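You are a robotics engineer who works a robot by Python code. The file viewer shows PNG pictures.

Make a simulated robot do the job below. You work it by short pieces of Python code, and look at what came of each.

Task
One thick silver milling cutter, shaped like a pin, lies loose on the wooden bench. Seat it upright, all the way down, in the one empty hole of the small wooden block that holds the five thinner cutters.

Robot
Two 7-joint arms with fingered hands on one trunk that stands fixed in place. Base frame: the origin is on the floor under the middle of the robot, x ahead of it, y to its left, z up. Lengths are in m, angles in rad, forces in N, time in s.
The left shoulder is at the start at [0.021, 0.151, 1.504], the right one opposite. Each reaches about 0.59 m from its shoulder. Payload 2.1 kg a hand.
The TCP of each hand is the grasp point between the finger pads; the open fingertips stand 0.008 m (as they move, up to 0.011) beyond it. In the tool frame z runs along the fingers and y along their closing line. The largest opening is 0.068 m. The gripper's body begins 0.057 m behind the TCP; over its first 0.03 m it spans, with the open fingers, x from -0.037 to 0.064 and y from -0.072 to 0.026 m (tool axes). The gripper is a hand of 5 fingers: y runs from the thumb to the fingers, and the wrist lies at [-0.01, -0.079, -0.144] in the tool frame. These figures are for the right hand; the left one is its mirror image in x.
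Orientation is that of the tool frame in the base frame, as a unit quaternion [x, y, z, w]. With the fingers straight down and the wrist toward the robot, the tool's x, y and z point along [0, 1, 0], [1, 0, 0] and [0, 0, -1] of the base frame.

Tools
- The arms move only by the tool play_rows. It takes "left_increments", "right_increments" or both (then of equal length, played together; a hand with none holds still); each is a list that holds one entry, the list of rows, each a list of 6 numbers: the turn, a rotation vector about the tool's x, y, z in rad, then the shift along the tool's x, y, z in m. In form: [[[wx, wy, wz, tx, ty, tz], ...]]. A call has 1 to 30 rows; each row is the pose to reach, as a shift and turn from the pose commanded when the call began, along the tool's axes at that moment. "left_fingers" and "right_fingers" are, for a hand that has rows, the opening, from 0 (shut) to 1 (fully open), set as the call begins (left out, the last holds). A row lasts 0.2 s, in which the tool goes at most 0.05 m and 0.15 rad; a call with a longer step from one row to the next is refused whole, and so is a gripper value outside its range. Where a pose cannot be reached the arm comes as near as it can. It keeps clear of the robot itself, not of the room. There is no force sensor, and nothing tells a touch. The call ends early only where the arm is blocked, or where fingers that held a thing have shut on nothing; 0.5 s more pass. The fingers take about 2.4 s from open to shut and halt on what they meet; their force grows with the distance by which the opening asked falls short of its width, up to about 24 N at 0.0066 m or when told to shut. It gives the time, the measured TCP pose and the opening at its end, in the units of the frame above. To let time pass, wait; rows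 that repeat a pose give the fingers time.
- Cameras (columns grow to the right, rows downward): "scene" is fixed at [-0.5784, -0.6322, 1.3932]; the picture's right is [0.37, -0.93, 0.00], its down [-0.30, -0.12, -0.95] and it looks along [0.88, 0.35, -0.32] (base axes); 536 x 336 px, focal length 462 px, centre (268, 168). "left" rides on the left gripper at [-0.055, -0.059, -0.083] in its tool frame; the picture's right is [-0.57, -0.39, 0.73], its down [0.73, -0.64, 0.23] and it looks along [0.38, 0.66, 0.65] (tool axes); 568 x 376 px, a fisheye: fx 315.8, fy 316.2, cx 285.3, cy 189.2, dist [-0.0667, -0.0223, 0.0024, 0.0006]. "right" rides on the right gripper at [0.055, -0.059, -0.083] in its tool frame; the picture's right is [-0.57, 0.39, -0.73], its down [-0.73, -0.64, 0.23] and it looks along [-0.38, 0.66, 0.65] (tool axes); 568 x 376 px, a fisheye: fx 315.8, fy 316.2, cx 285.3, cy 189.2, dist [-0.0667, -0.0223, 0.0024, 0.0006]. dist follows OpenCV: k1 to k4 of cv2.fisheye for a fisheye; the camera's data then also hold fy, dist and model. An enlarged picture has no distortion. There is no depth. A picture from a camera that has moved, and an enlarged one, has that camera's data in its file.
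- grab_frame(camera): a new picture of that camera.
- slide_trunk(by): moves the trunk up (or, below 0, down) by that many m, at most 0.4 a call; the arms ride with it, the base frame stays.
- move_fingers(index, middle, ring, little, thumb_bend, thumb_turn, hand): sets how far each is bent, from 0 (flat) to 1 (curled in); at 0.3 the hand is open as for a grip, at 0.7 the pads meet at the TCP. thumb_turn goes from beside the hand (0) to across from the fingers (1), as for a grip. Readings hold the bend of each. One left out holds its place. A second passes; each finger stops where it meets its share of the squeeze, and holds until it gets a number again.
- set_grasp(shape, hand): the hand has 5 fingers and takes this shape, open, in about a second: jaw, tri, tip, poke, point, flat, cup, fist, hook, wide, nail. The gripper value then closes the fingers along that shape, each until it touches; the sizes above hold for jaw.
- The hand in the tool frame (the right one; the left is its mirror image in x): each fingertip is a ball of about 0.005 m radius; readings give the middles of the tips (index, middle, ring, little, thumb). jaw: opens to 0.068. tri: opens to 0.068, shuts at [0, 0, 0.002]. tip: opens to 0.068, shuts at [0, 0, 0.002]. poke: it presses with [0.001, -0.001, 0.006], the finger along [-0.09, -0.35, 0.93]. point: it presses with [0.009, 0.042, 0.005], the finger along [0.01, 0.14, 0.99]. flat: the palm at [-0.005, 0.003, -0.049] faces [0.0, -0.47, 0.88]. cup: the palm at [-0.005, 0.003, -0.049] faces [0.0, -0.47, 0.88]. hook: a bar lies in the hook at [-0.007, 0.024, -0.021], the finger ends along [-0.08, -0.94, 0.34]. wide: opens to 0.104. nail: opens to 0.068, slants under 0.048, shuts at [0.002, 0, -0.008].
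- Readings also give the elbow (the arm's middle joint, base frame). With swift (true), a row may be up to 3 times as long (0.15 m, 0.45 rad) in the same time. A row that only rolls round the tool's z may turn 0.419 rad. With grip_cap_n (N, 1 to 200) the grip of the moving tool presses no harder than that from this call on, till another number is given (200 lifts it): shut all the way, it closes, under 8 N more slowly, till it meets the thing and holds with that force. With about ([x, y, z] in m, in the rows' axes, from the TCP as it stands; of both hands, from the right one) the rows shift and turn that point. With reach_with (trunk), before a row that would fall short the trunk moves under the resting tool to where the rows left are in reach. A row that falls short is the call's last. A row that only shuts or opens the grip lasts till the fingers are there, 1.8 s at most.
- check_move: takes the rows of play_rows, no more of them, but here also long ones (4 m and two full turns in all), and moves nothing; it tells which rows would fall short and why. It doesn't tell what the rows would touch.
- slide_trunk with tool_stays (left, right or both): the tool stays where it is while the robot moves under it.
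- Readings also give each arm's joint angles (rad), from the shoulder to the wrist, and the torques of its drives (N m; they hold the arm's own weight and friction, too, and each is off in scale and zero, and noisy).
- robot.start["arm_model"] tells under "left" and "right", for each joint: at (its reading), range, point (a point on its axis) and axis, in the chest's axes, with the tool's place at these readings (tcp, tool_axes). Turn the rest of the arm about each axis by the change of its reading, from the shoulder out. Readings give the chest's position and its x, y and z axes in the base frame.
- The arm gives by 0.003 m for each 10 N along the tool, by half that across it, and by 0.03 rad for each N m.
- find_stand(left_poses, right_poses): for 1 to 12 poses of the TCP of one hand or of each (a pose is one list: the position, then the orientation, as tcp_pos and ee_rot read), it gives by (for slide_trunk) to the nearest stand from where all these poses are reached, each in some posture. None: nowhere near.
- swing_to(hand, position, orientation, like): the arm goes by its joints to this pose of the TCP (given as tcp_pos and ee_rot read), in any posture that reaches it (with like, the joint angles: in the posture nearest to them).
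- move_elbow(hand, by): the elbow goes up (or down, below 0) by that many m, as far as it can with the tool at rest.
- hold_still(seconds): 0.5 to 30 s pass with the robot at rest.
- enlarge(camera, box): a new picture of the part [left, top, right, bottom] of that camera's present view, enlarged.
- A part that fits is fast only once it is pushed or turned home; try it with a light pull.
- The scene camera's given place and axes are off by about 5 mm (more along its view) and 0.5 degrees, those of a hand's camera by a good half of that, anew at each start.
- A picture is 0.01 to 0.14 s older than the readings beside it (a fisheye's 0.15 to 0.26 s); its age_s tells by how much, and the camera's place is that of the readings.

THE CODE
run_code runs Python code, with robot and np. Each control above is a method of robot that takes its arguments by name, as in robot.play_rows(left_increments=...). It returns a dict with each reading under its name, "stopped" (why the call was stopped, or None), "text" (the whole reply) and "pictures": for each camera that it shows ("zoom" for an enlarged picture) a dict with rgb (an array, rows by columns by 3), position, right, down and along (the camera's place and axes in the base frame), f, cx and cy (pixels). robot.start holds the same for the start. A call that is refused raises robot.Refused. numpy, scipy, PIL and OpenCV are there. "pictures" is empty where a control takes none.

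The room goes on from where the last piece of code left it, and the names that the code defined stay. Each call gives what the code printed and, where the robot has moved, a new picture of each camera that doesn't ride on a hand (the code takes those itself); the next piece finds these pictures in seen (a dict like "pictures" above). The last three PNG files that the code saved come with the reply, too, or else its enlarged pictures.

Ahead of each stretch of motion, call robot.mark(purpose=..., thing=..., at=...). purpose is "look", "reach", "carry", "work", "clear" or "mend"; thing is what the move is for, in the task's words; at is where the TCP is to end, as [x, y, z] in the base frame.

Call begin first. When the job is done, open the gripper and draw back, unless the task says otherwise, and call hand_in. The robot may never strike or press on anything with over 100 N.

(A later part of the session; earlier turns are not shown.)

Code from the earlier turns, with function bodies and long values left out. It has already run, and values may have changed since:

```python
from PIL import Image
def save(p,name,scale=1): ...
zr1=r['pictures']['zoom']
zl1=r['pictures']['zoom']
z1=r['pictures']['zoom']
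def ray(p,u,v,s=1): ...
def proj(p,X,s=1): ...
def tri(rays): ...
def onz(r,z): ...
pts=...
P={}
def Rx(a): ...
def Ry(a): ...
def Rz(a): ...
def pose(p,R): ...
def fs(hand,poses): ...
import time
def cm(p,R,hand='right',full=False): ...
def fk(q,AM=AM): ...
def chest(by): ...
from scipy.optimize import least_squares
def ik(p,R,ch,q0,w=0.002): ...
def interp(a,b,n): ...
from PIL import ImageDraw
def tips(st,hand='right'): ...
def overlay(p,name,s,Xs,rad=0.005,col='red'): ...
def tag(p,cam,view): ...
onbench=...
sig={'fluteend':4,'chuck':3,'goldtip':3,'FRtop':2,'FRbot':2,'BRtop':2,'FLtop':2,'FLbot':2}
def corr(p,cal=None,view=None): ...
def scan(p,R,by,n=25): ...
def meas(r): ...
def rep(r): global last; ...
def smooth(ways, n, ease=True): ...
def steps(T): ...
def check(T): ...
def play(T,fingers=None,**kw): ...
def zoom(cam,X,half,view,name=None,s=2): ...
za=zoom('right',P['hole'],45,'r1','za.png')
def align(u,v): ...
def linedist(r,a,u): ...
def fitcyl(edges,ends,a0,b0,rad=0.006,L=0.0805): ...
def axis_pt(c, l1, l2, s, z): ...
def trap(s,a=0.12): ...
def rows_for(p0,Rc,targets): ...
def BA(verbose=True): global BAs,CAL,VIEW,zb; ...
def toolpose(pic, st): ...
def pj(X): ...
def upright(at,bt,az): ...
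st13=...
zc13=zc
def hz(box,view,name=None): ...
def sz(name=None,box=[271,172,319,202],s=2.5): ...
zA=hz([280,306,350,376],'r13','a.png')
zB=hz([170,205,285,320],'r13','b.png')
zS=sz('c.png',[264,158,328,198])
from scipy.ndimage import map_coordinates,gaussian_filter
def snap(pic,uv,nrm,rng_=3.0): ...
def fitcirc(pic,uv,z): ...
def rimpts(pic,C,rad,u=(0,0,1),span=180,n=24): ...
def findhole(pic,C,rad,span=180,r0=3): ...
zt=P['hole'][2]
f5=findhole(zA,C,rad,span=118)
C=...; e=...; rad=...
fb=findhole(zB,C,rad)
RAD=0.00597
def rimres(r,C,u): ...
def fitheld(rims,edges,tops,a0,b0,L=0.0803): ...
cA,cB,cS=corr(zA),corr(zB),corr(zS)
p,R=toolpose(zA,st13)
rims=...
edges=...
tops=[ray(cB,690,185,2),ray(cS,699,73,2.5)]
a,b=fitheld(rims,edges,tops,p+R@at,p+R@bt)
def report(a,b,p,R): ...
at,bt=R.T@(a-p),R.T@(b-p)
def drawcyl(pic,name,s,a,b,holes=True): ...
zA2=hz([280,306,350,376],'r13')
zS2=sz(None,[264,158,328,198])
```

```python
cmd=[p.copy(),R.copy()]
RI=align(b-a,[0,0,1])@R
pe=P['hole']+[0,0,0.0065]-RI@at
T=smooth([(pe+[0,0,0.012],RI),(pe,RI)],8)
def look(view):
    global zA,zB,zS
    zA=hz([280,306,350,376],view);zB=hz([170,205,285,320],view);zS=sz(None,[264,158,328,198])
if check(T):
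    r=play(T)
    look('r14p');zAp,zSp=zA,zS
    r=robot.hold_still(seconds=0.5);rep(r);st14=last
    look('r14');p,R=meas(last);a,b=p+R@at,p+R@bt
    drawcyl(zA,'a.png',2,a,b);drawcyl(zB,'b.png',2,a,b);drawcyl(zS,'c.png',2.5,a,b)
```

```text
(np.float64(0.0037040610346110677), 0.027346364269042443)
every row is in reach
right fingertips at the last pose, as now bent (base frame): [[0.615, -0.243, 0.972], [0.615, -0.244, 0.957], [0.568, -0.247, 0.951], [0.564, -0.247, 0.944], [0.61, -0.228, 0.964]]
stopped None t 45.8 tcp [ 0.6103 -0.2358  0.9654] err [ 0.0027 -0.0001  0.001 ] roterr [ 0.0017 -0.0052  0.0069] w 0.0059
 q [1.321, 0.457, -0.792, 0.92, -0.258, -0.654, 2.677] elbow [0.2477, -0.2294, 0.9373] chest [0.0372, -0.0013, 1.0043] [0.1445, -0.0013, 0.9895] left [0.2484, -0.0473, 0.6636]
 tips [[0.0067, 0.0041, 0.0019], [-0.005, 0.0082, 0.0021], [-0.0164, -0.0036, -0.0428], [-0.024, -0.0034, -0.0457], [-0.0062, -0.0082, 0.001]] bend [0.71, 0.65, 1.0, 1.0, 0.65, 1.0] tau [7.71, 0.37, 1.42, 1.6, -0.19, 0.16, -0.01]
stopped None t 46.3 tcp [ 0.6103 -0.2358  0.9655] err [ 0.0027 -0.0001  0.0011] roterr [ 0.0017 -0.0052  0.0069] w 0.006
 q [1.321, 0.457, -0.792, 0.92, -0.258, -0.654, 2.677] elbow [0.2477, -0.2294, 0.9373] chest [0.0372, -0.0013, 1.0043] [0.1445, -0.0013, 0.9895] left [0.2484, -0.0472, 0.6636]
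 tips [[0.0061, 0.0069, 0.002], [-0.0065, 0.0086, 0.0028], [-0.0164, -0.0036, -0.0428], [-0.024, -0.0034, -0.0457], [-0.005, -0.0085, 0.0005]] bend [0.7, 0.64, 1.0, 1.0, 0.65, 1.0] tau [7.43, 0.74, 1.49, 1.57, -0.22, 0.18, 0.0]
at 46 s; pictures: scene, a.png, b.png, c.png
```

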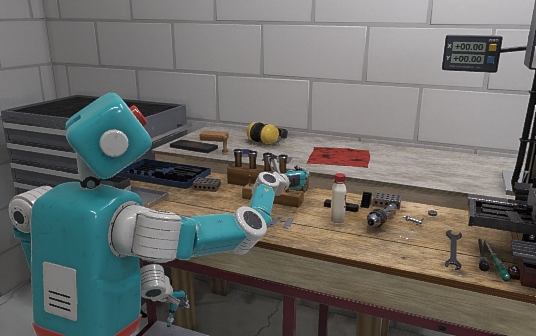

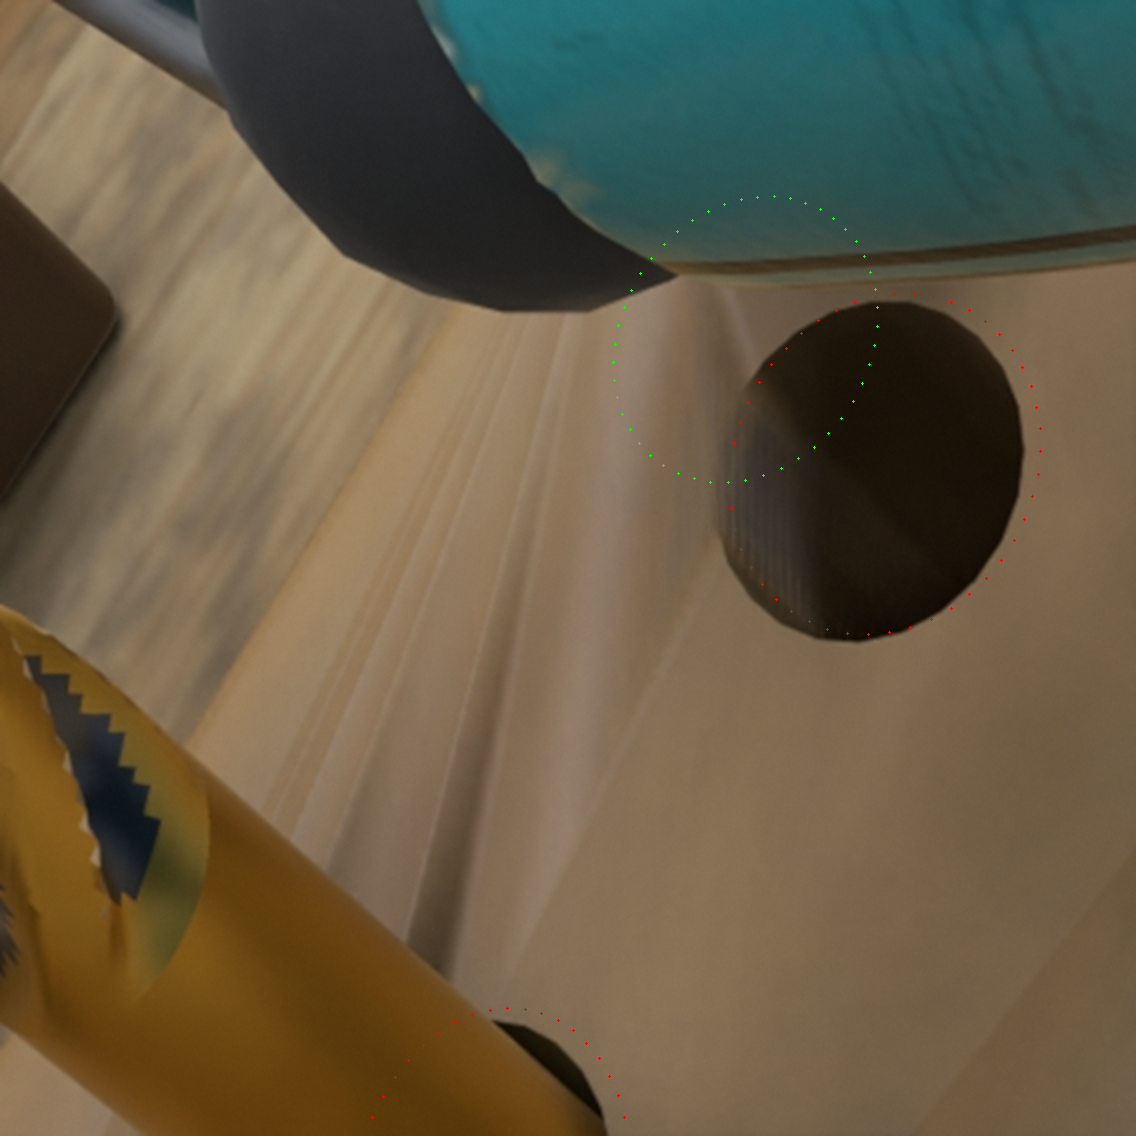

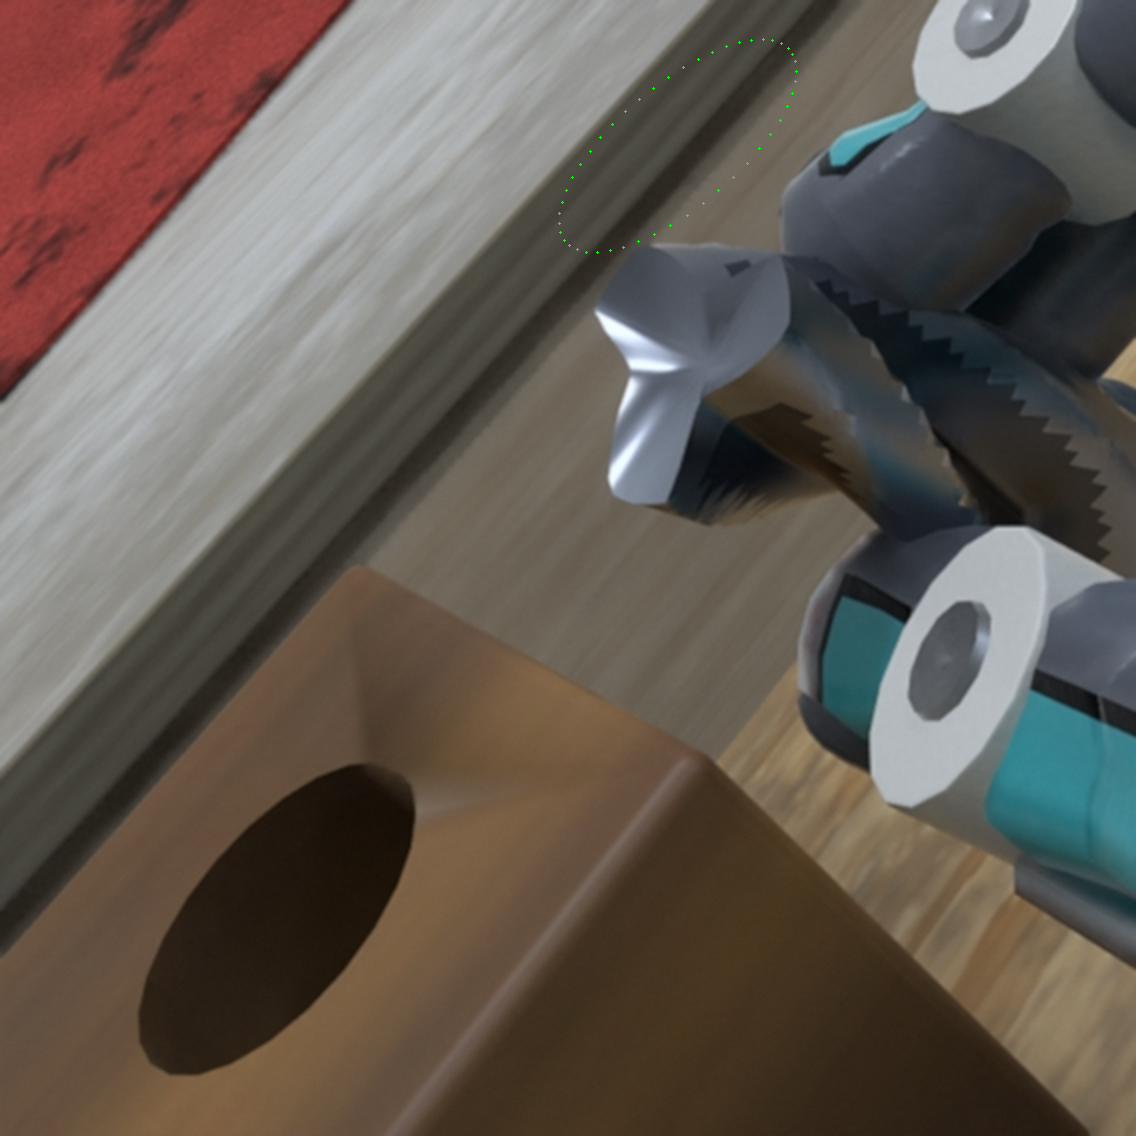

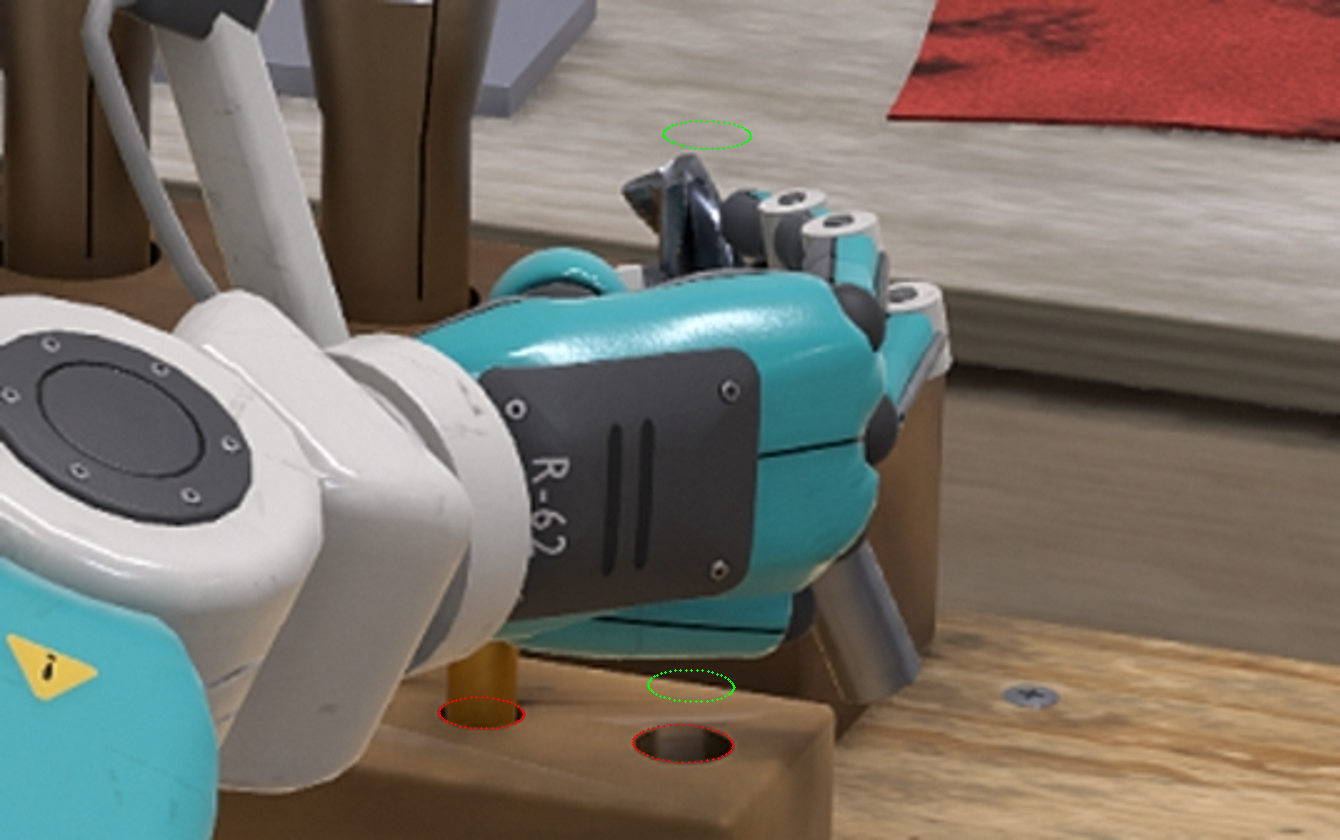

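```python
im=Image.new('RGB',(1200,1000))
for i,z in enumerate((zSp,zS)):
    im.paste(Image.fromarray(z['rgb']).crop((220,30,400,330)).resize((600,1000),Image.BICUBIC),(600*i,0))
im.save('a.png')
zc=zoom('right',p+R@[-0.015,0.003,0.005],105,'r14','b.png')
h14=tag(robot.grab_frame(camera='right')['pictures']['right'],'right','r14');save(h14,'h.png',2)
```

```text
at 46 s; pictures: a.png, b.png, h.png
```

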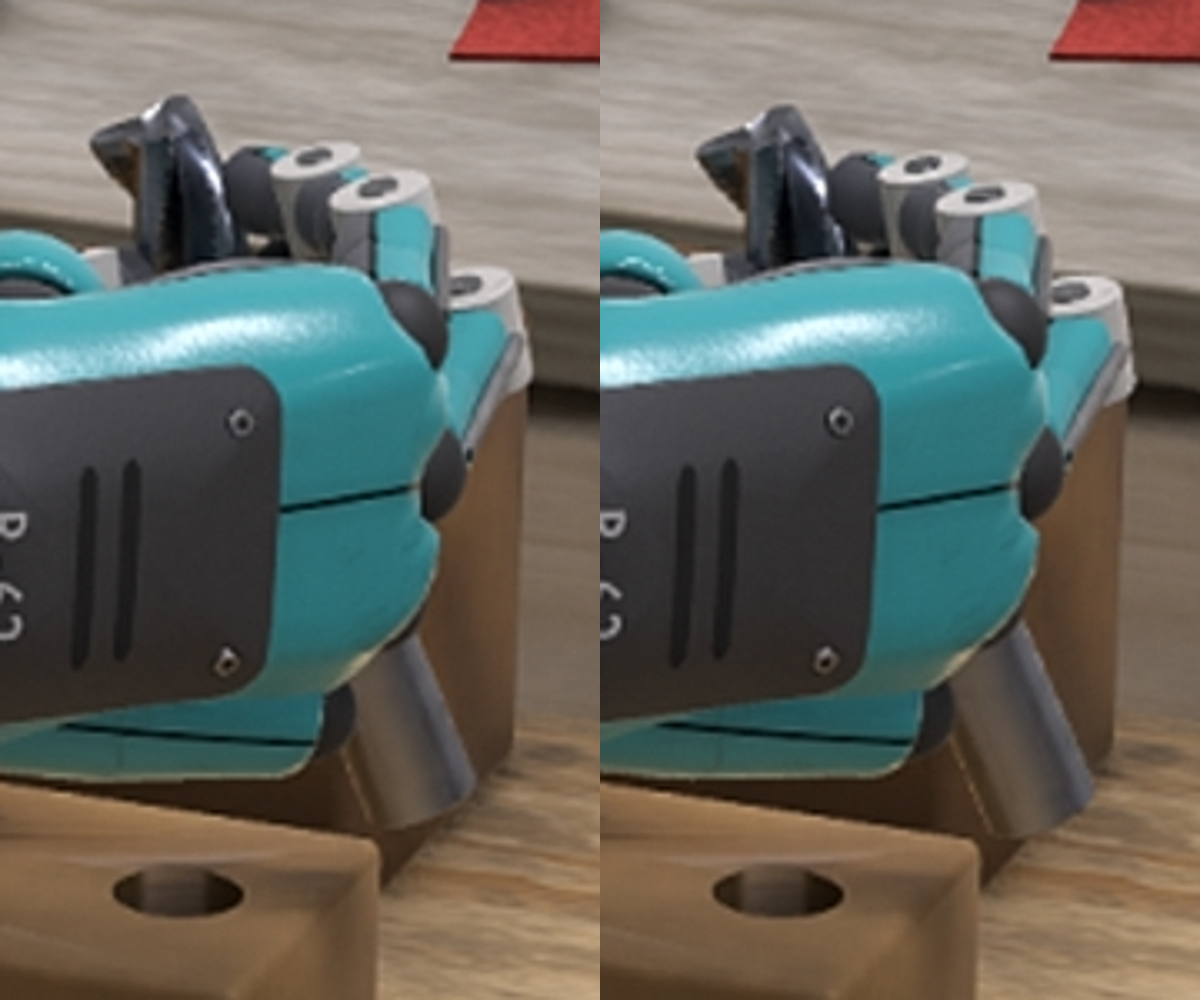

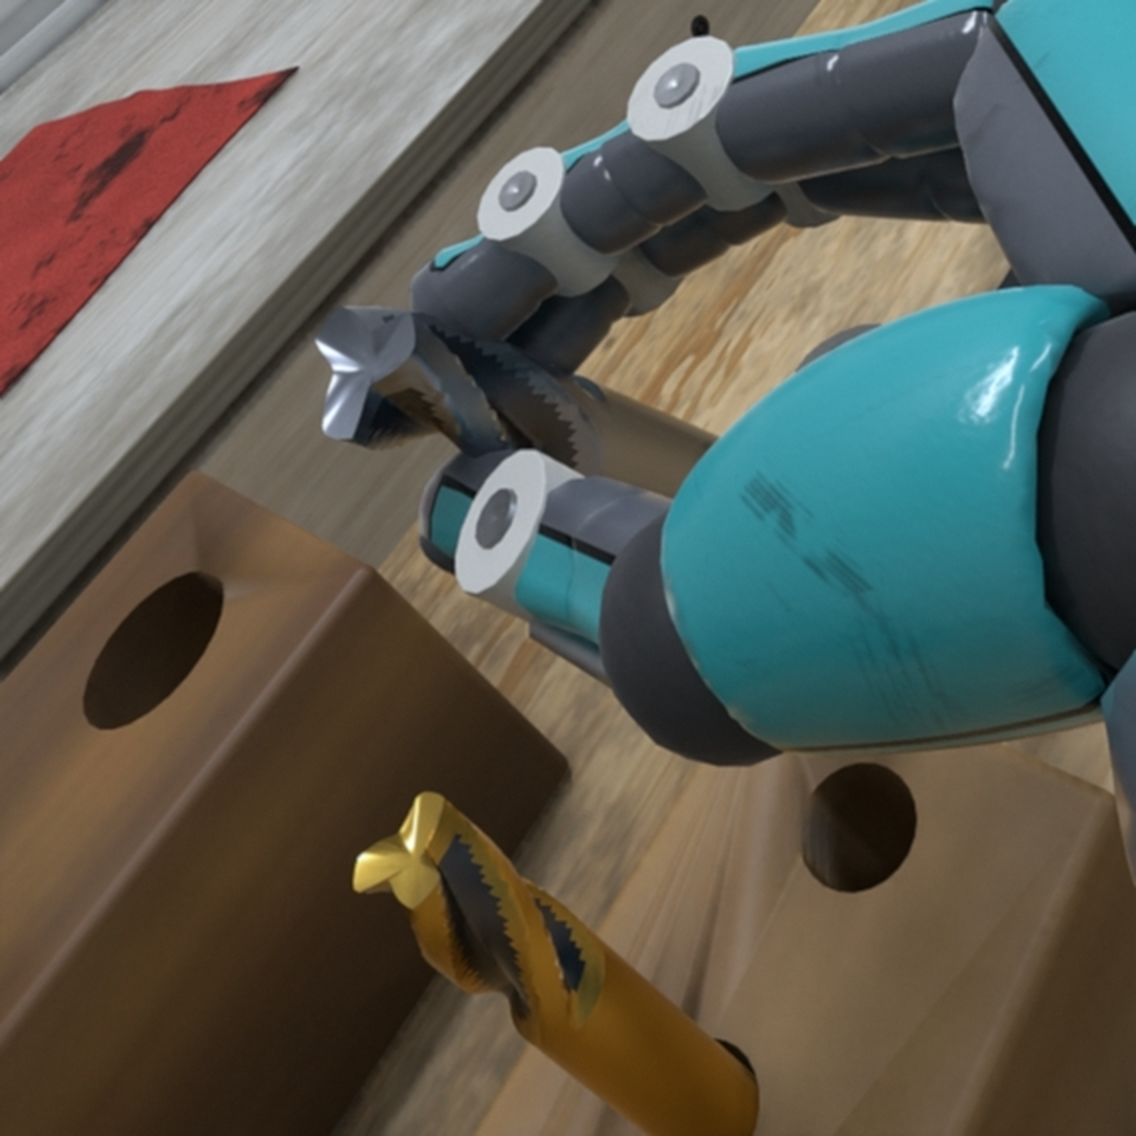

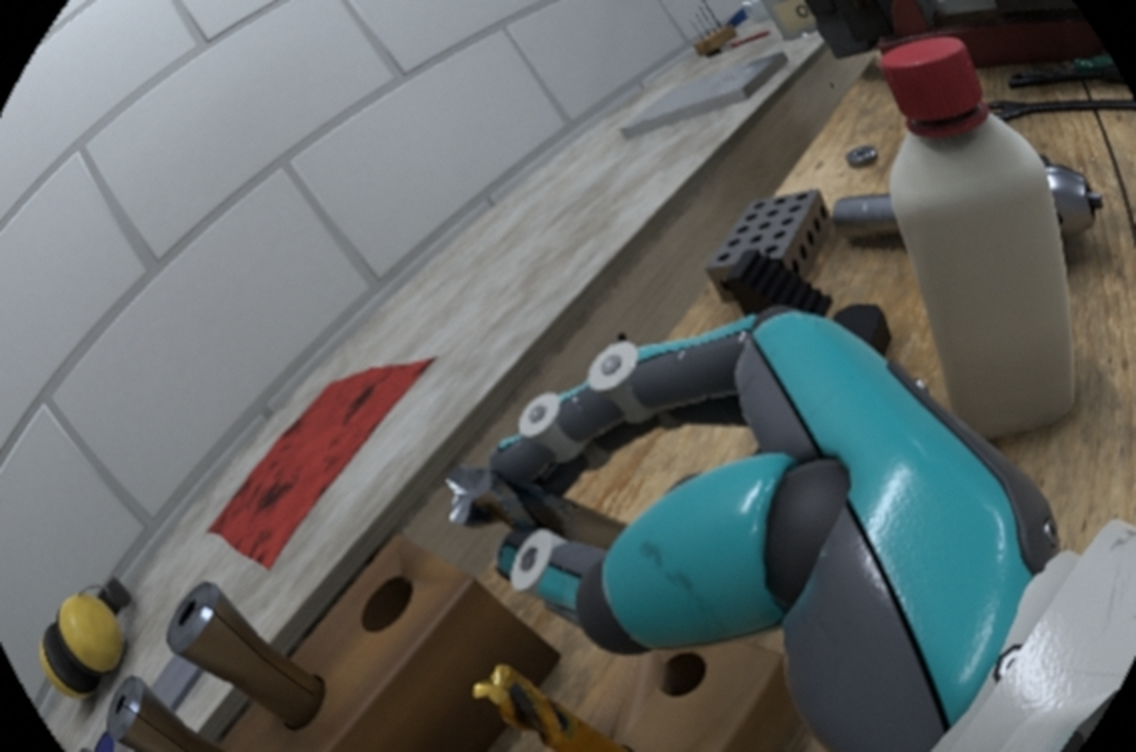

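```python
zc14=zc
fh=findhole(zA,fitcirc(zA,np.array([(880,301),(980,337),(1023,450),(975,580),(858,642),(750,598),(720,520),(760,365)])/2,P['hole'][2])[0],0.00697,span=120);print(fh)
fb=findhole(zB,fitcirc(zB,np.array([(360,764),(413,810),(360,960),(190,1075),(139,1020),(200,880)])/2,P['bighole'][2])[0],0.0132,r0=4);print(fb)
pts['hole'].append((zA,*fh[3],1));pts['bighole'].append((zB,*fb[3],1));pts['goldtip'].append((zc14,408,857,2))
pts['bigcorner']=[(zc13,473,625,2),(zc14,569,767,2),(za,496,507,2),(zr1,812,821,2)];sig['bigcorner']=2;onbench['bigcorner']=0.0005
BA(False)
p,R=toolpose(zA,st14);cS=corr(zS)
rims=[ray(cS,x,y,2.5) for x,y in [(862,705),(895,694),(918,674)]]
edges=[ray(cS,x,y,2.5) for x,y in [(868,545),(920,660),(811,627),(842,695)]]+[ray(corr(zc14),x,y,2) for x,y in [(595,380),(716,434)]]
tops=[ray(corr(zB),690,360,2),ray(cS,660,177,2.5)]
a,b=fitheld(rims,edges,tops,p+R@[-0.06,0.028,0.008],p+R@bt,L=0.081)
report(a,b,p,R)
u=(b-a)/np.linalg.norm(b-a)
for i in (0,1,4):
    t=p+R@np.array(st14['right_fingertips'][i]);print(i,(b-t)@u,R.T@((t-b)-u*((t-b)@u)))
drawcyl(zc14,'b.png',2,a,b);drawcyl(zS,'c.png',2.5,a,b)
```

```text
(array([ 0.6123, -0.2347,  0.8936]), np.float64(0.006963965707089655), np.float64(0.027624286448933916), array([432.8192, 232.632 ]))
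(array([ 0.7182, -0.2035,  0.9144]), np.float64(0.013136775888247208), np.float64(0.04767708583255315), array([138.7248, 456.2347]))
cal {'scene': array([-0.0026, -0.0051, -0.0029, -0.0037, -0.0091, -0.0099]), 'right': array([ 0.0021, -0.0016, -0.0028, -0.0012, -0.0037,  0.002 ]), 'left': array([ 0.0028, -0.0005,  0.0011, -0.0028,  0.0016, -0.0005])} 
sd {'scene': array([0.0017, 0.0013, 0.0015, 0.0011, 0.0015, 0.0011]), 'right': array([0.0005, 0.0004, 0.0005, 0.0014, 0.0016, 0.0016]), 'left': array([0.001 , 0.001 , 0.0014, 0.0025, 0.0026, 0.0024])} 
views {'l0': array([ 0.0004, -0.0001,  0.    , -0.0005,  0.0003, -0.0001]), 'r0': array([-0.0005,  0.0011, -0.001 ,  0.0018,  0.0035,  0.001 ]), 'r1': array([ 0.0035, -0.0014, -0.002 , -0.0052, -0.0057, -0.0033]), 'r11': array([-0.0009, -0.0006, -0.0005, -0.0015,  0.0001,  0.0016]), 'r12': array([-0.0011, -0.0001,  0.0021,  0.0002,  0.0007,  0.0012]), 'r13': array([0.0004, 0.0005, 0.0001, 0.0008, 0.0021, 0.001 ]), 'r14': array([0.0002, 0.001 , 0.0005, 0.0017, 0.0011, 0.0019]), 'r2': array([-0.0007, -0.0003,  0.0004, -0.001 , -0.001 , -0.0001]), 'r3': array([-0.0002, -0.0013,  0.0004,  0.001 , -0.0002, -0.0004]), 'r6': array([-0.0011, -0.0009, -0.0001,  0.0008, -0.001 , -0.    ]), 'r8': array([ 0.0014,  0.0002, -0.0007,  0.0018, -0.0004, -0.0022]), 'r9': array([-0.0007,  0.0015,  0.0007, -0.0006,  0.0002, -0.0003])} 
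zb 0.8598981960847288 +- 0.0005318671054840964 cost 715.4978506531618 n 224 sd hole [0.0006 0.0004 0.0005]
res [ 0.12  0.08 -0.22 -0.09  0.06 -0.01 -0.11  0.05  0.02  0.08  0.1   0.1  -0.01 -0.08 -0.12 -0.08]
bottom-hole mm [ 10.2727 -25.2798   9.92  ] tilt deg [-8.2272 21.9577] L 0.08074171995121433 axis at block top mm [ 11.8338 -29.4464   0.    ]
in hand [-0.0616  0.0281  0.0085] [ 0.0111 -0.0065  0.0018] tcp [ 0.6106 -0.2357  0.9645]
0 0.010250577319007328 [ 0.0042  0.009  -0.0006]
1 0.02238513375003371 [ 0.0025  0.0055 -0.0008]
4 0.013523822997643159 [-0.0039 -0.0078 -0.0024]
at 46 s; pictures: b.png, c.png
```

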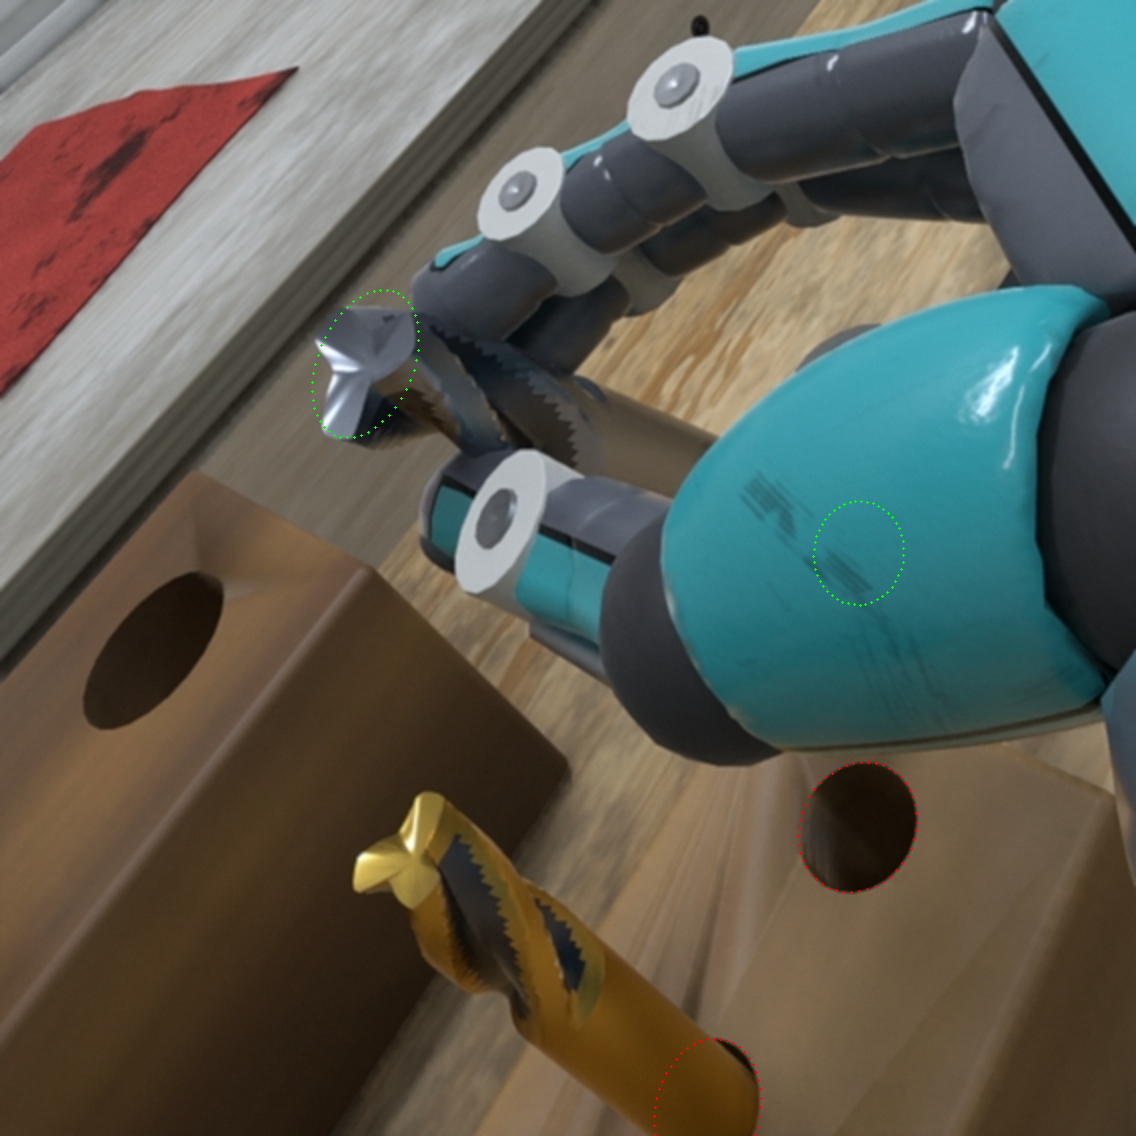

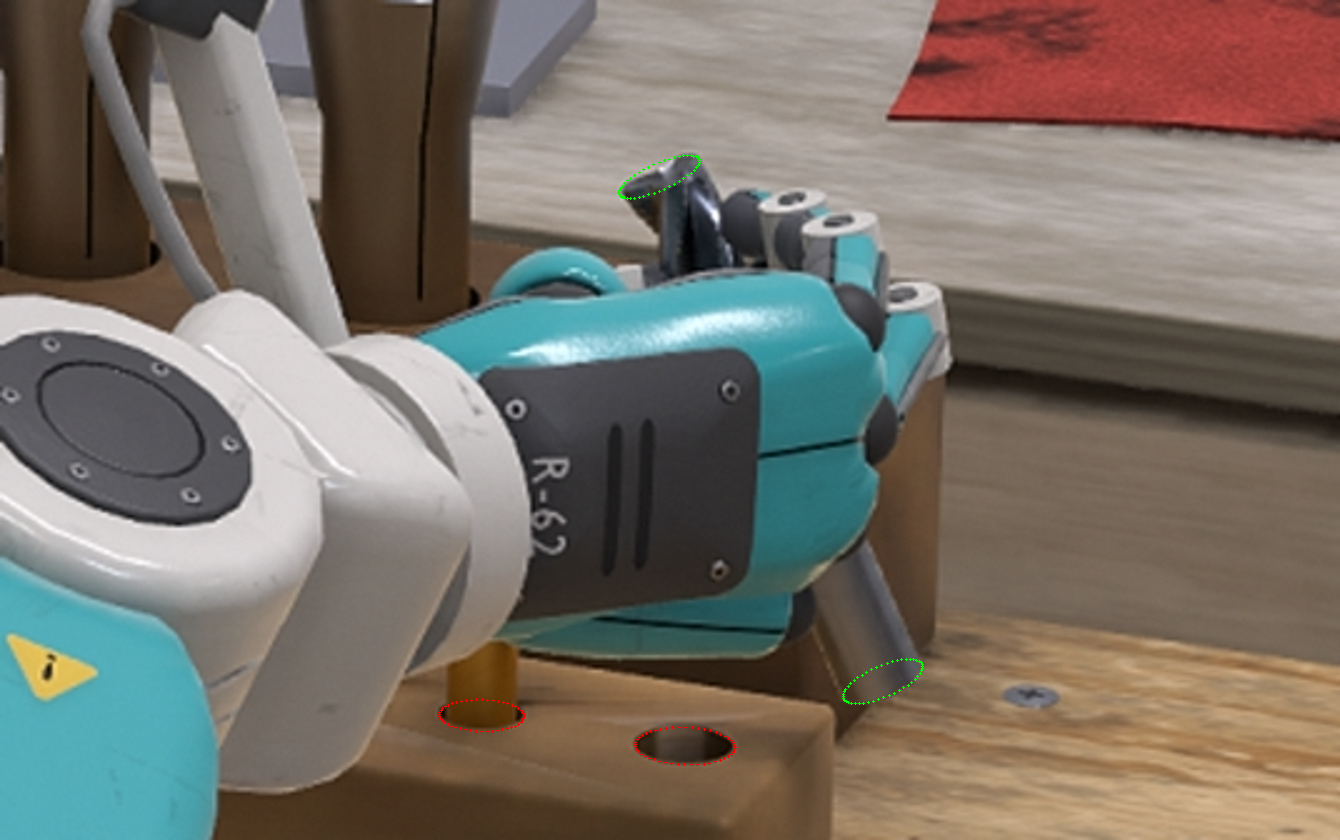

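```python
pts['bigcorner']=[x for x in pts['bigcorner'] if x[0] is not za]
BA(False)
p,R=toolpose(zA,st14);at,bt=R.T@(a-p),R.T@(b-p)
cmd=[p.copy(),R.copy()]
robot.mark(purpose='mend',thing='thick silver milling cutter (tilted in the grip)',at=[float(x) for x in p+[0,0,0.003]])
r=play(smooth([(p+[0,0,0.003],R)],2),grip_cap_n=6);st15=last
look('r15');p,R=meas(last)
zc=zoom('right',p+R@[-0.015,0.003,0.005],105,'r15','b.png');save(zS,'c.png',2.5)
```

```text
cal {'scene': array([-0.0043, -0.002 , -0.0037, -0.0008, -0.0075, -0.0098]), 'right': array([ 0.0009, -0.0018, -0.0026, -0.0005,  0.0034,  0.0035]), 'left': array([ 0.0027, -0.0006,  0.0011, -0.0012,  0.0012,  0.    ])} 
sd {'scene': array([0.0017, 0.0013, 0.0015, 0.0011, 0.0015, 0.0011]), 'right': array([0.0005, 0.0004, 0.0005, 0.0014, 0.0016, 0.0016]), 'left': array([0.001 , 0.001 , 0.0014, 0.0025, 0.0026, 0.0024])} 
views {'l0': array([ 0.0004, -0.0001,  0.    , -0.0002,  0.0002,  0.    ]), 'r0': array([-0.0003,  0.0009, -0.0006,  0.0005, -0.0007,  0.0013]), 'r1': array([ 0.0005, -0.0003,  0.0004, -0.0003,  0.0011,  0.0004]), 'r11': array([-0.0005, -0.0005, -0.001 , -0.0014, -0.0001,  0.0013]), 'r12': array([-0.0008, -0.    ,  0.0016,  0.0001,  0.0005,  0.0009]), 'r13': array([ 0.0004, -0.    ,  0.0002,  0.0005,  0.0013, -0.0002]), 'r14': array([ 0.0004, -0.0001,  0.0002,  0.0002,  0.0007,  0.0002]), 'r2': array([-0.0007, -0.0005, -0.0002, -0.0022, -0.001 ,  0.0001]), 'r3': array([ 0.0004, -0.0012,  0.0003,  0.0009,  0.0002, -0.0004]), 'r6': array([-0.0009, -0.0003, -0.0001,  0.0003, -0.0008, -0.    ]), 'r8': array([ 0.0018,  0.0003, -0.0012,  0.0017, -0.0005, -0.0025]), 'r9': array([-0.0002,  0.0015,  0.0002, -0.0005,  0.    , -0.0006])} 
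zb 0.8596469531314851 +- 0.0005316576126288056 cost 52.599541268178996 n 222 sd hole [0.0006 0.0004 0.0005]
stopped None t 47.1 tcp [ 0.6096 -0.2371  0.9667] err [-0.0006 -0.0008 -0.0016] roterr [-0.0014 -0.0005  0.0021] w 0.0068
 q [1.323, 0.461, -0.792, 0.929, -0.25, -0.661, 2.669] elbow [0.2496, -0.2311, 0.9414] chest [0.0372, -0.0013, 1.0043] [0.1445, -0.0013, 0.9895] left [0.2484, -0.0472, 0.6636]
 tips [[0.0062, 0.0092, 0.0032], [-0.0046, 0.0085, 0.0012], [-0.0164, -0.0036, -0.0428], [-0.024, -0.0034, -0.0457], [0.0013, -0.0079, 0.0019]] bend [0.64, 0.65, 1.0, 1.0, 0.66, 1.0] tau [7.36, 0.6, 1.57, 1.56, -0.23, 0.2, 0.01]
at 47 s; pictures: scene, b.png, c.png
```

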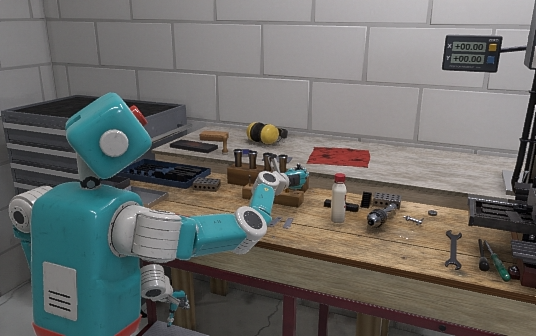

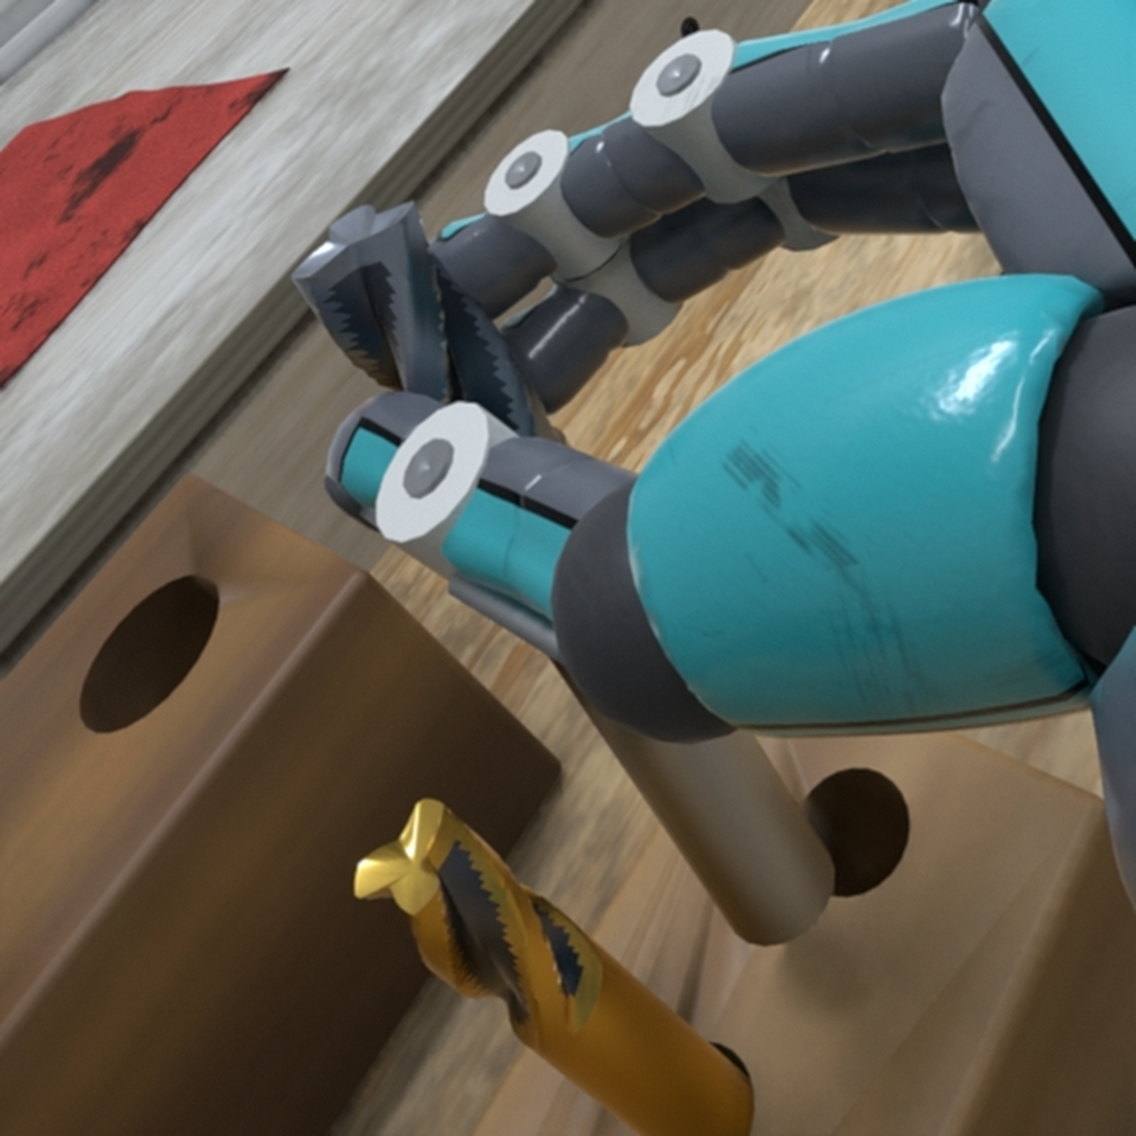

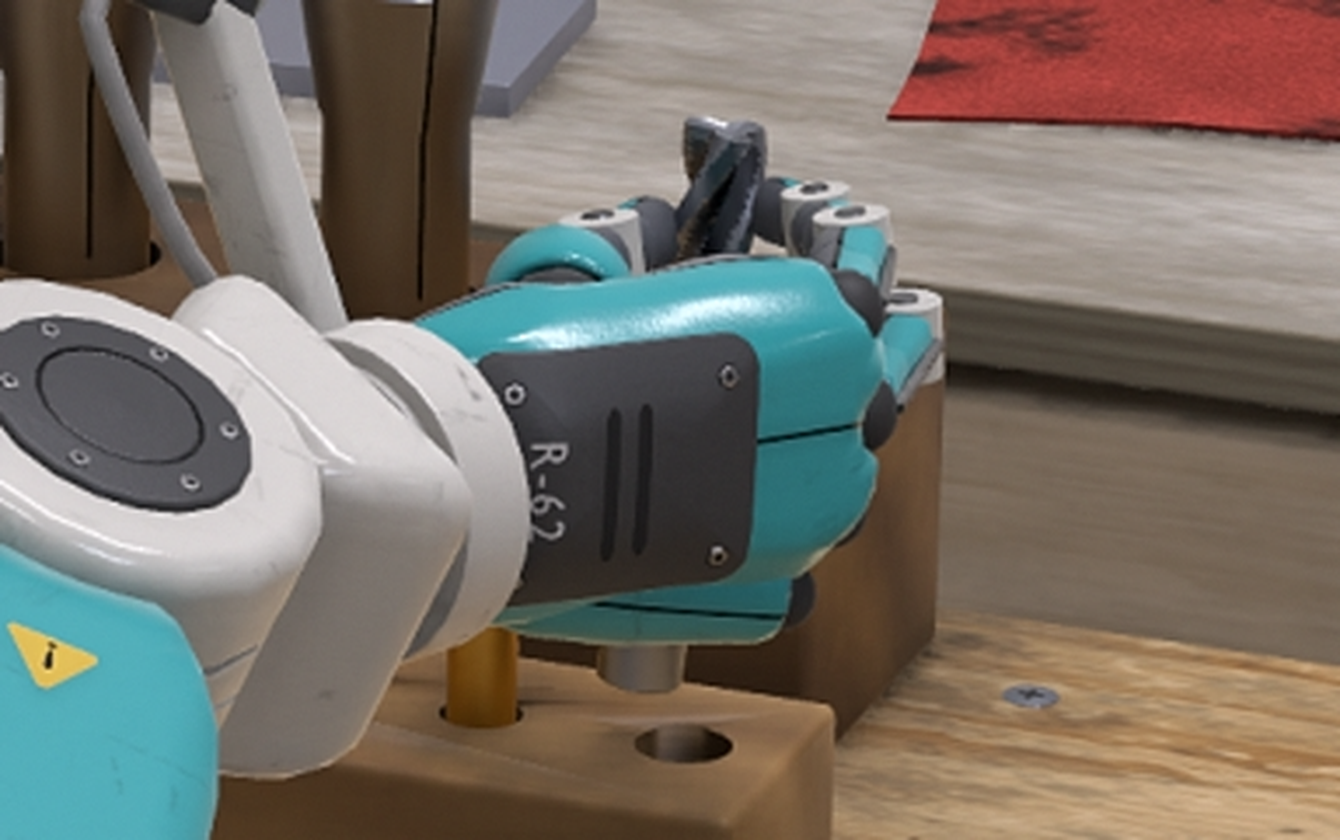

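```python
zAp,zSp,zBp=zA,zS,zB
r=robot.hold_still(seconds=1.0);rep(r);st16=last
look('r16')
def pair():
    im=Image.new('RGB',(1136,568));im.paste(Image.fromarray(zAp['rgb']),(0,0));im.paste(Image.fromarray(zA['rgb']),(568,0));im.save('p.png')
pair();save(zB,'b.png',2);save(zS,'c.png',2.5)
```

```text
stopped None t 48.1 tcp [ 0.6096 -0.237   0.9666] err [-0.0006 -0.0007 -0.0017] roterr [-0.     -0.0003  0.0007] w 0.0068
 q [1.323, 0.461, -0.792, 0.927, -0.25, -0.661, 2.669] elbow [0.2496, -0.2311, 0.9414] chest [0.0372, -0.0013, 1.0043] [0.1445, -0.0013, 0.9895] left [0.2484, -0.0473, 0.6636]
 tips [[0.0059, 0.0082, 0.0028], [-0.0046, 0.0085, 0.0012], [-0.0164, -0.0036, -0.0428], [-0.024, -0.0034, -0.0457], [0.0007, -0.0087, 0.002]] bend [0.65, 0.65, 1.0, 1.0, 0.66, 1.0] tau [7.42, 0.65, 1.61, 1.61, -0.22, 0.19, 0.0]
at 48 s; pictures: scene, p.png, b.png, c.png
```

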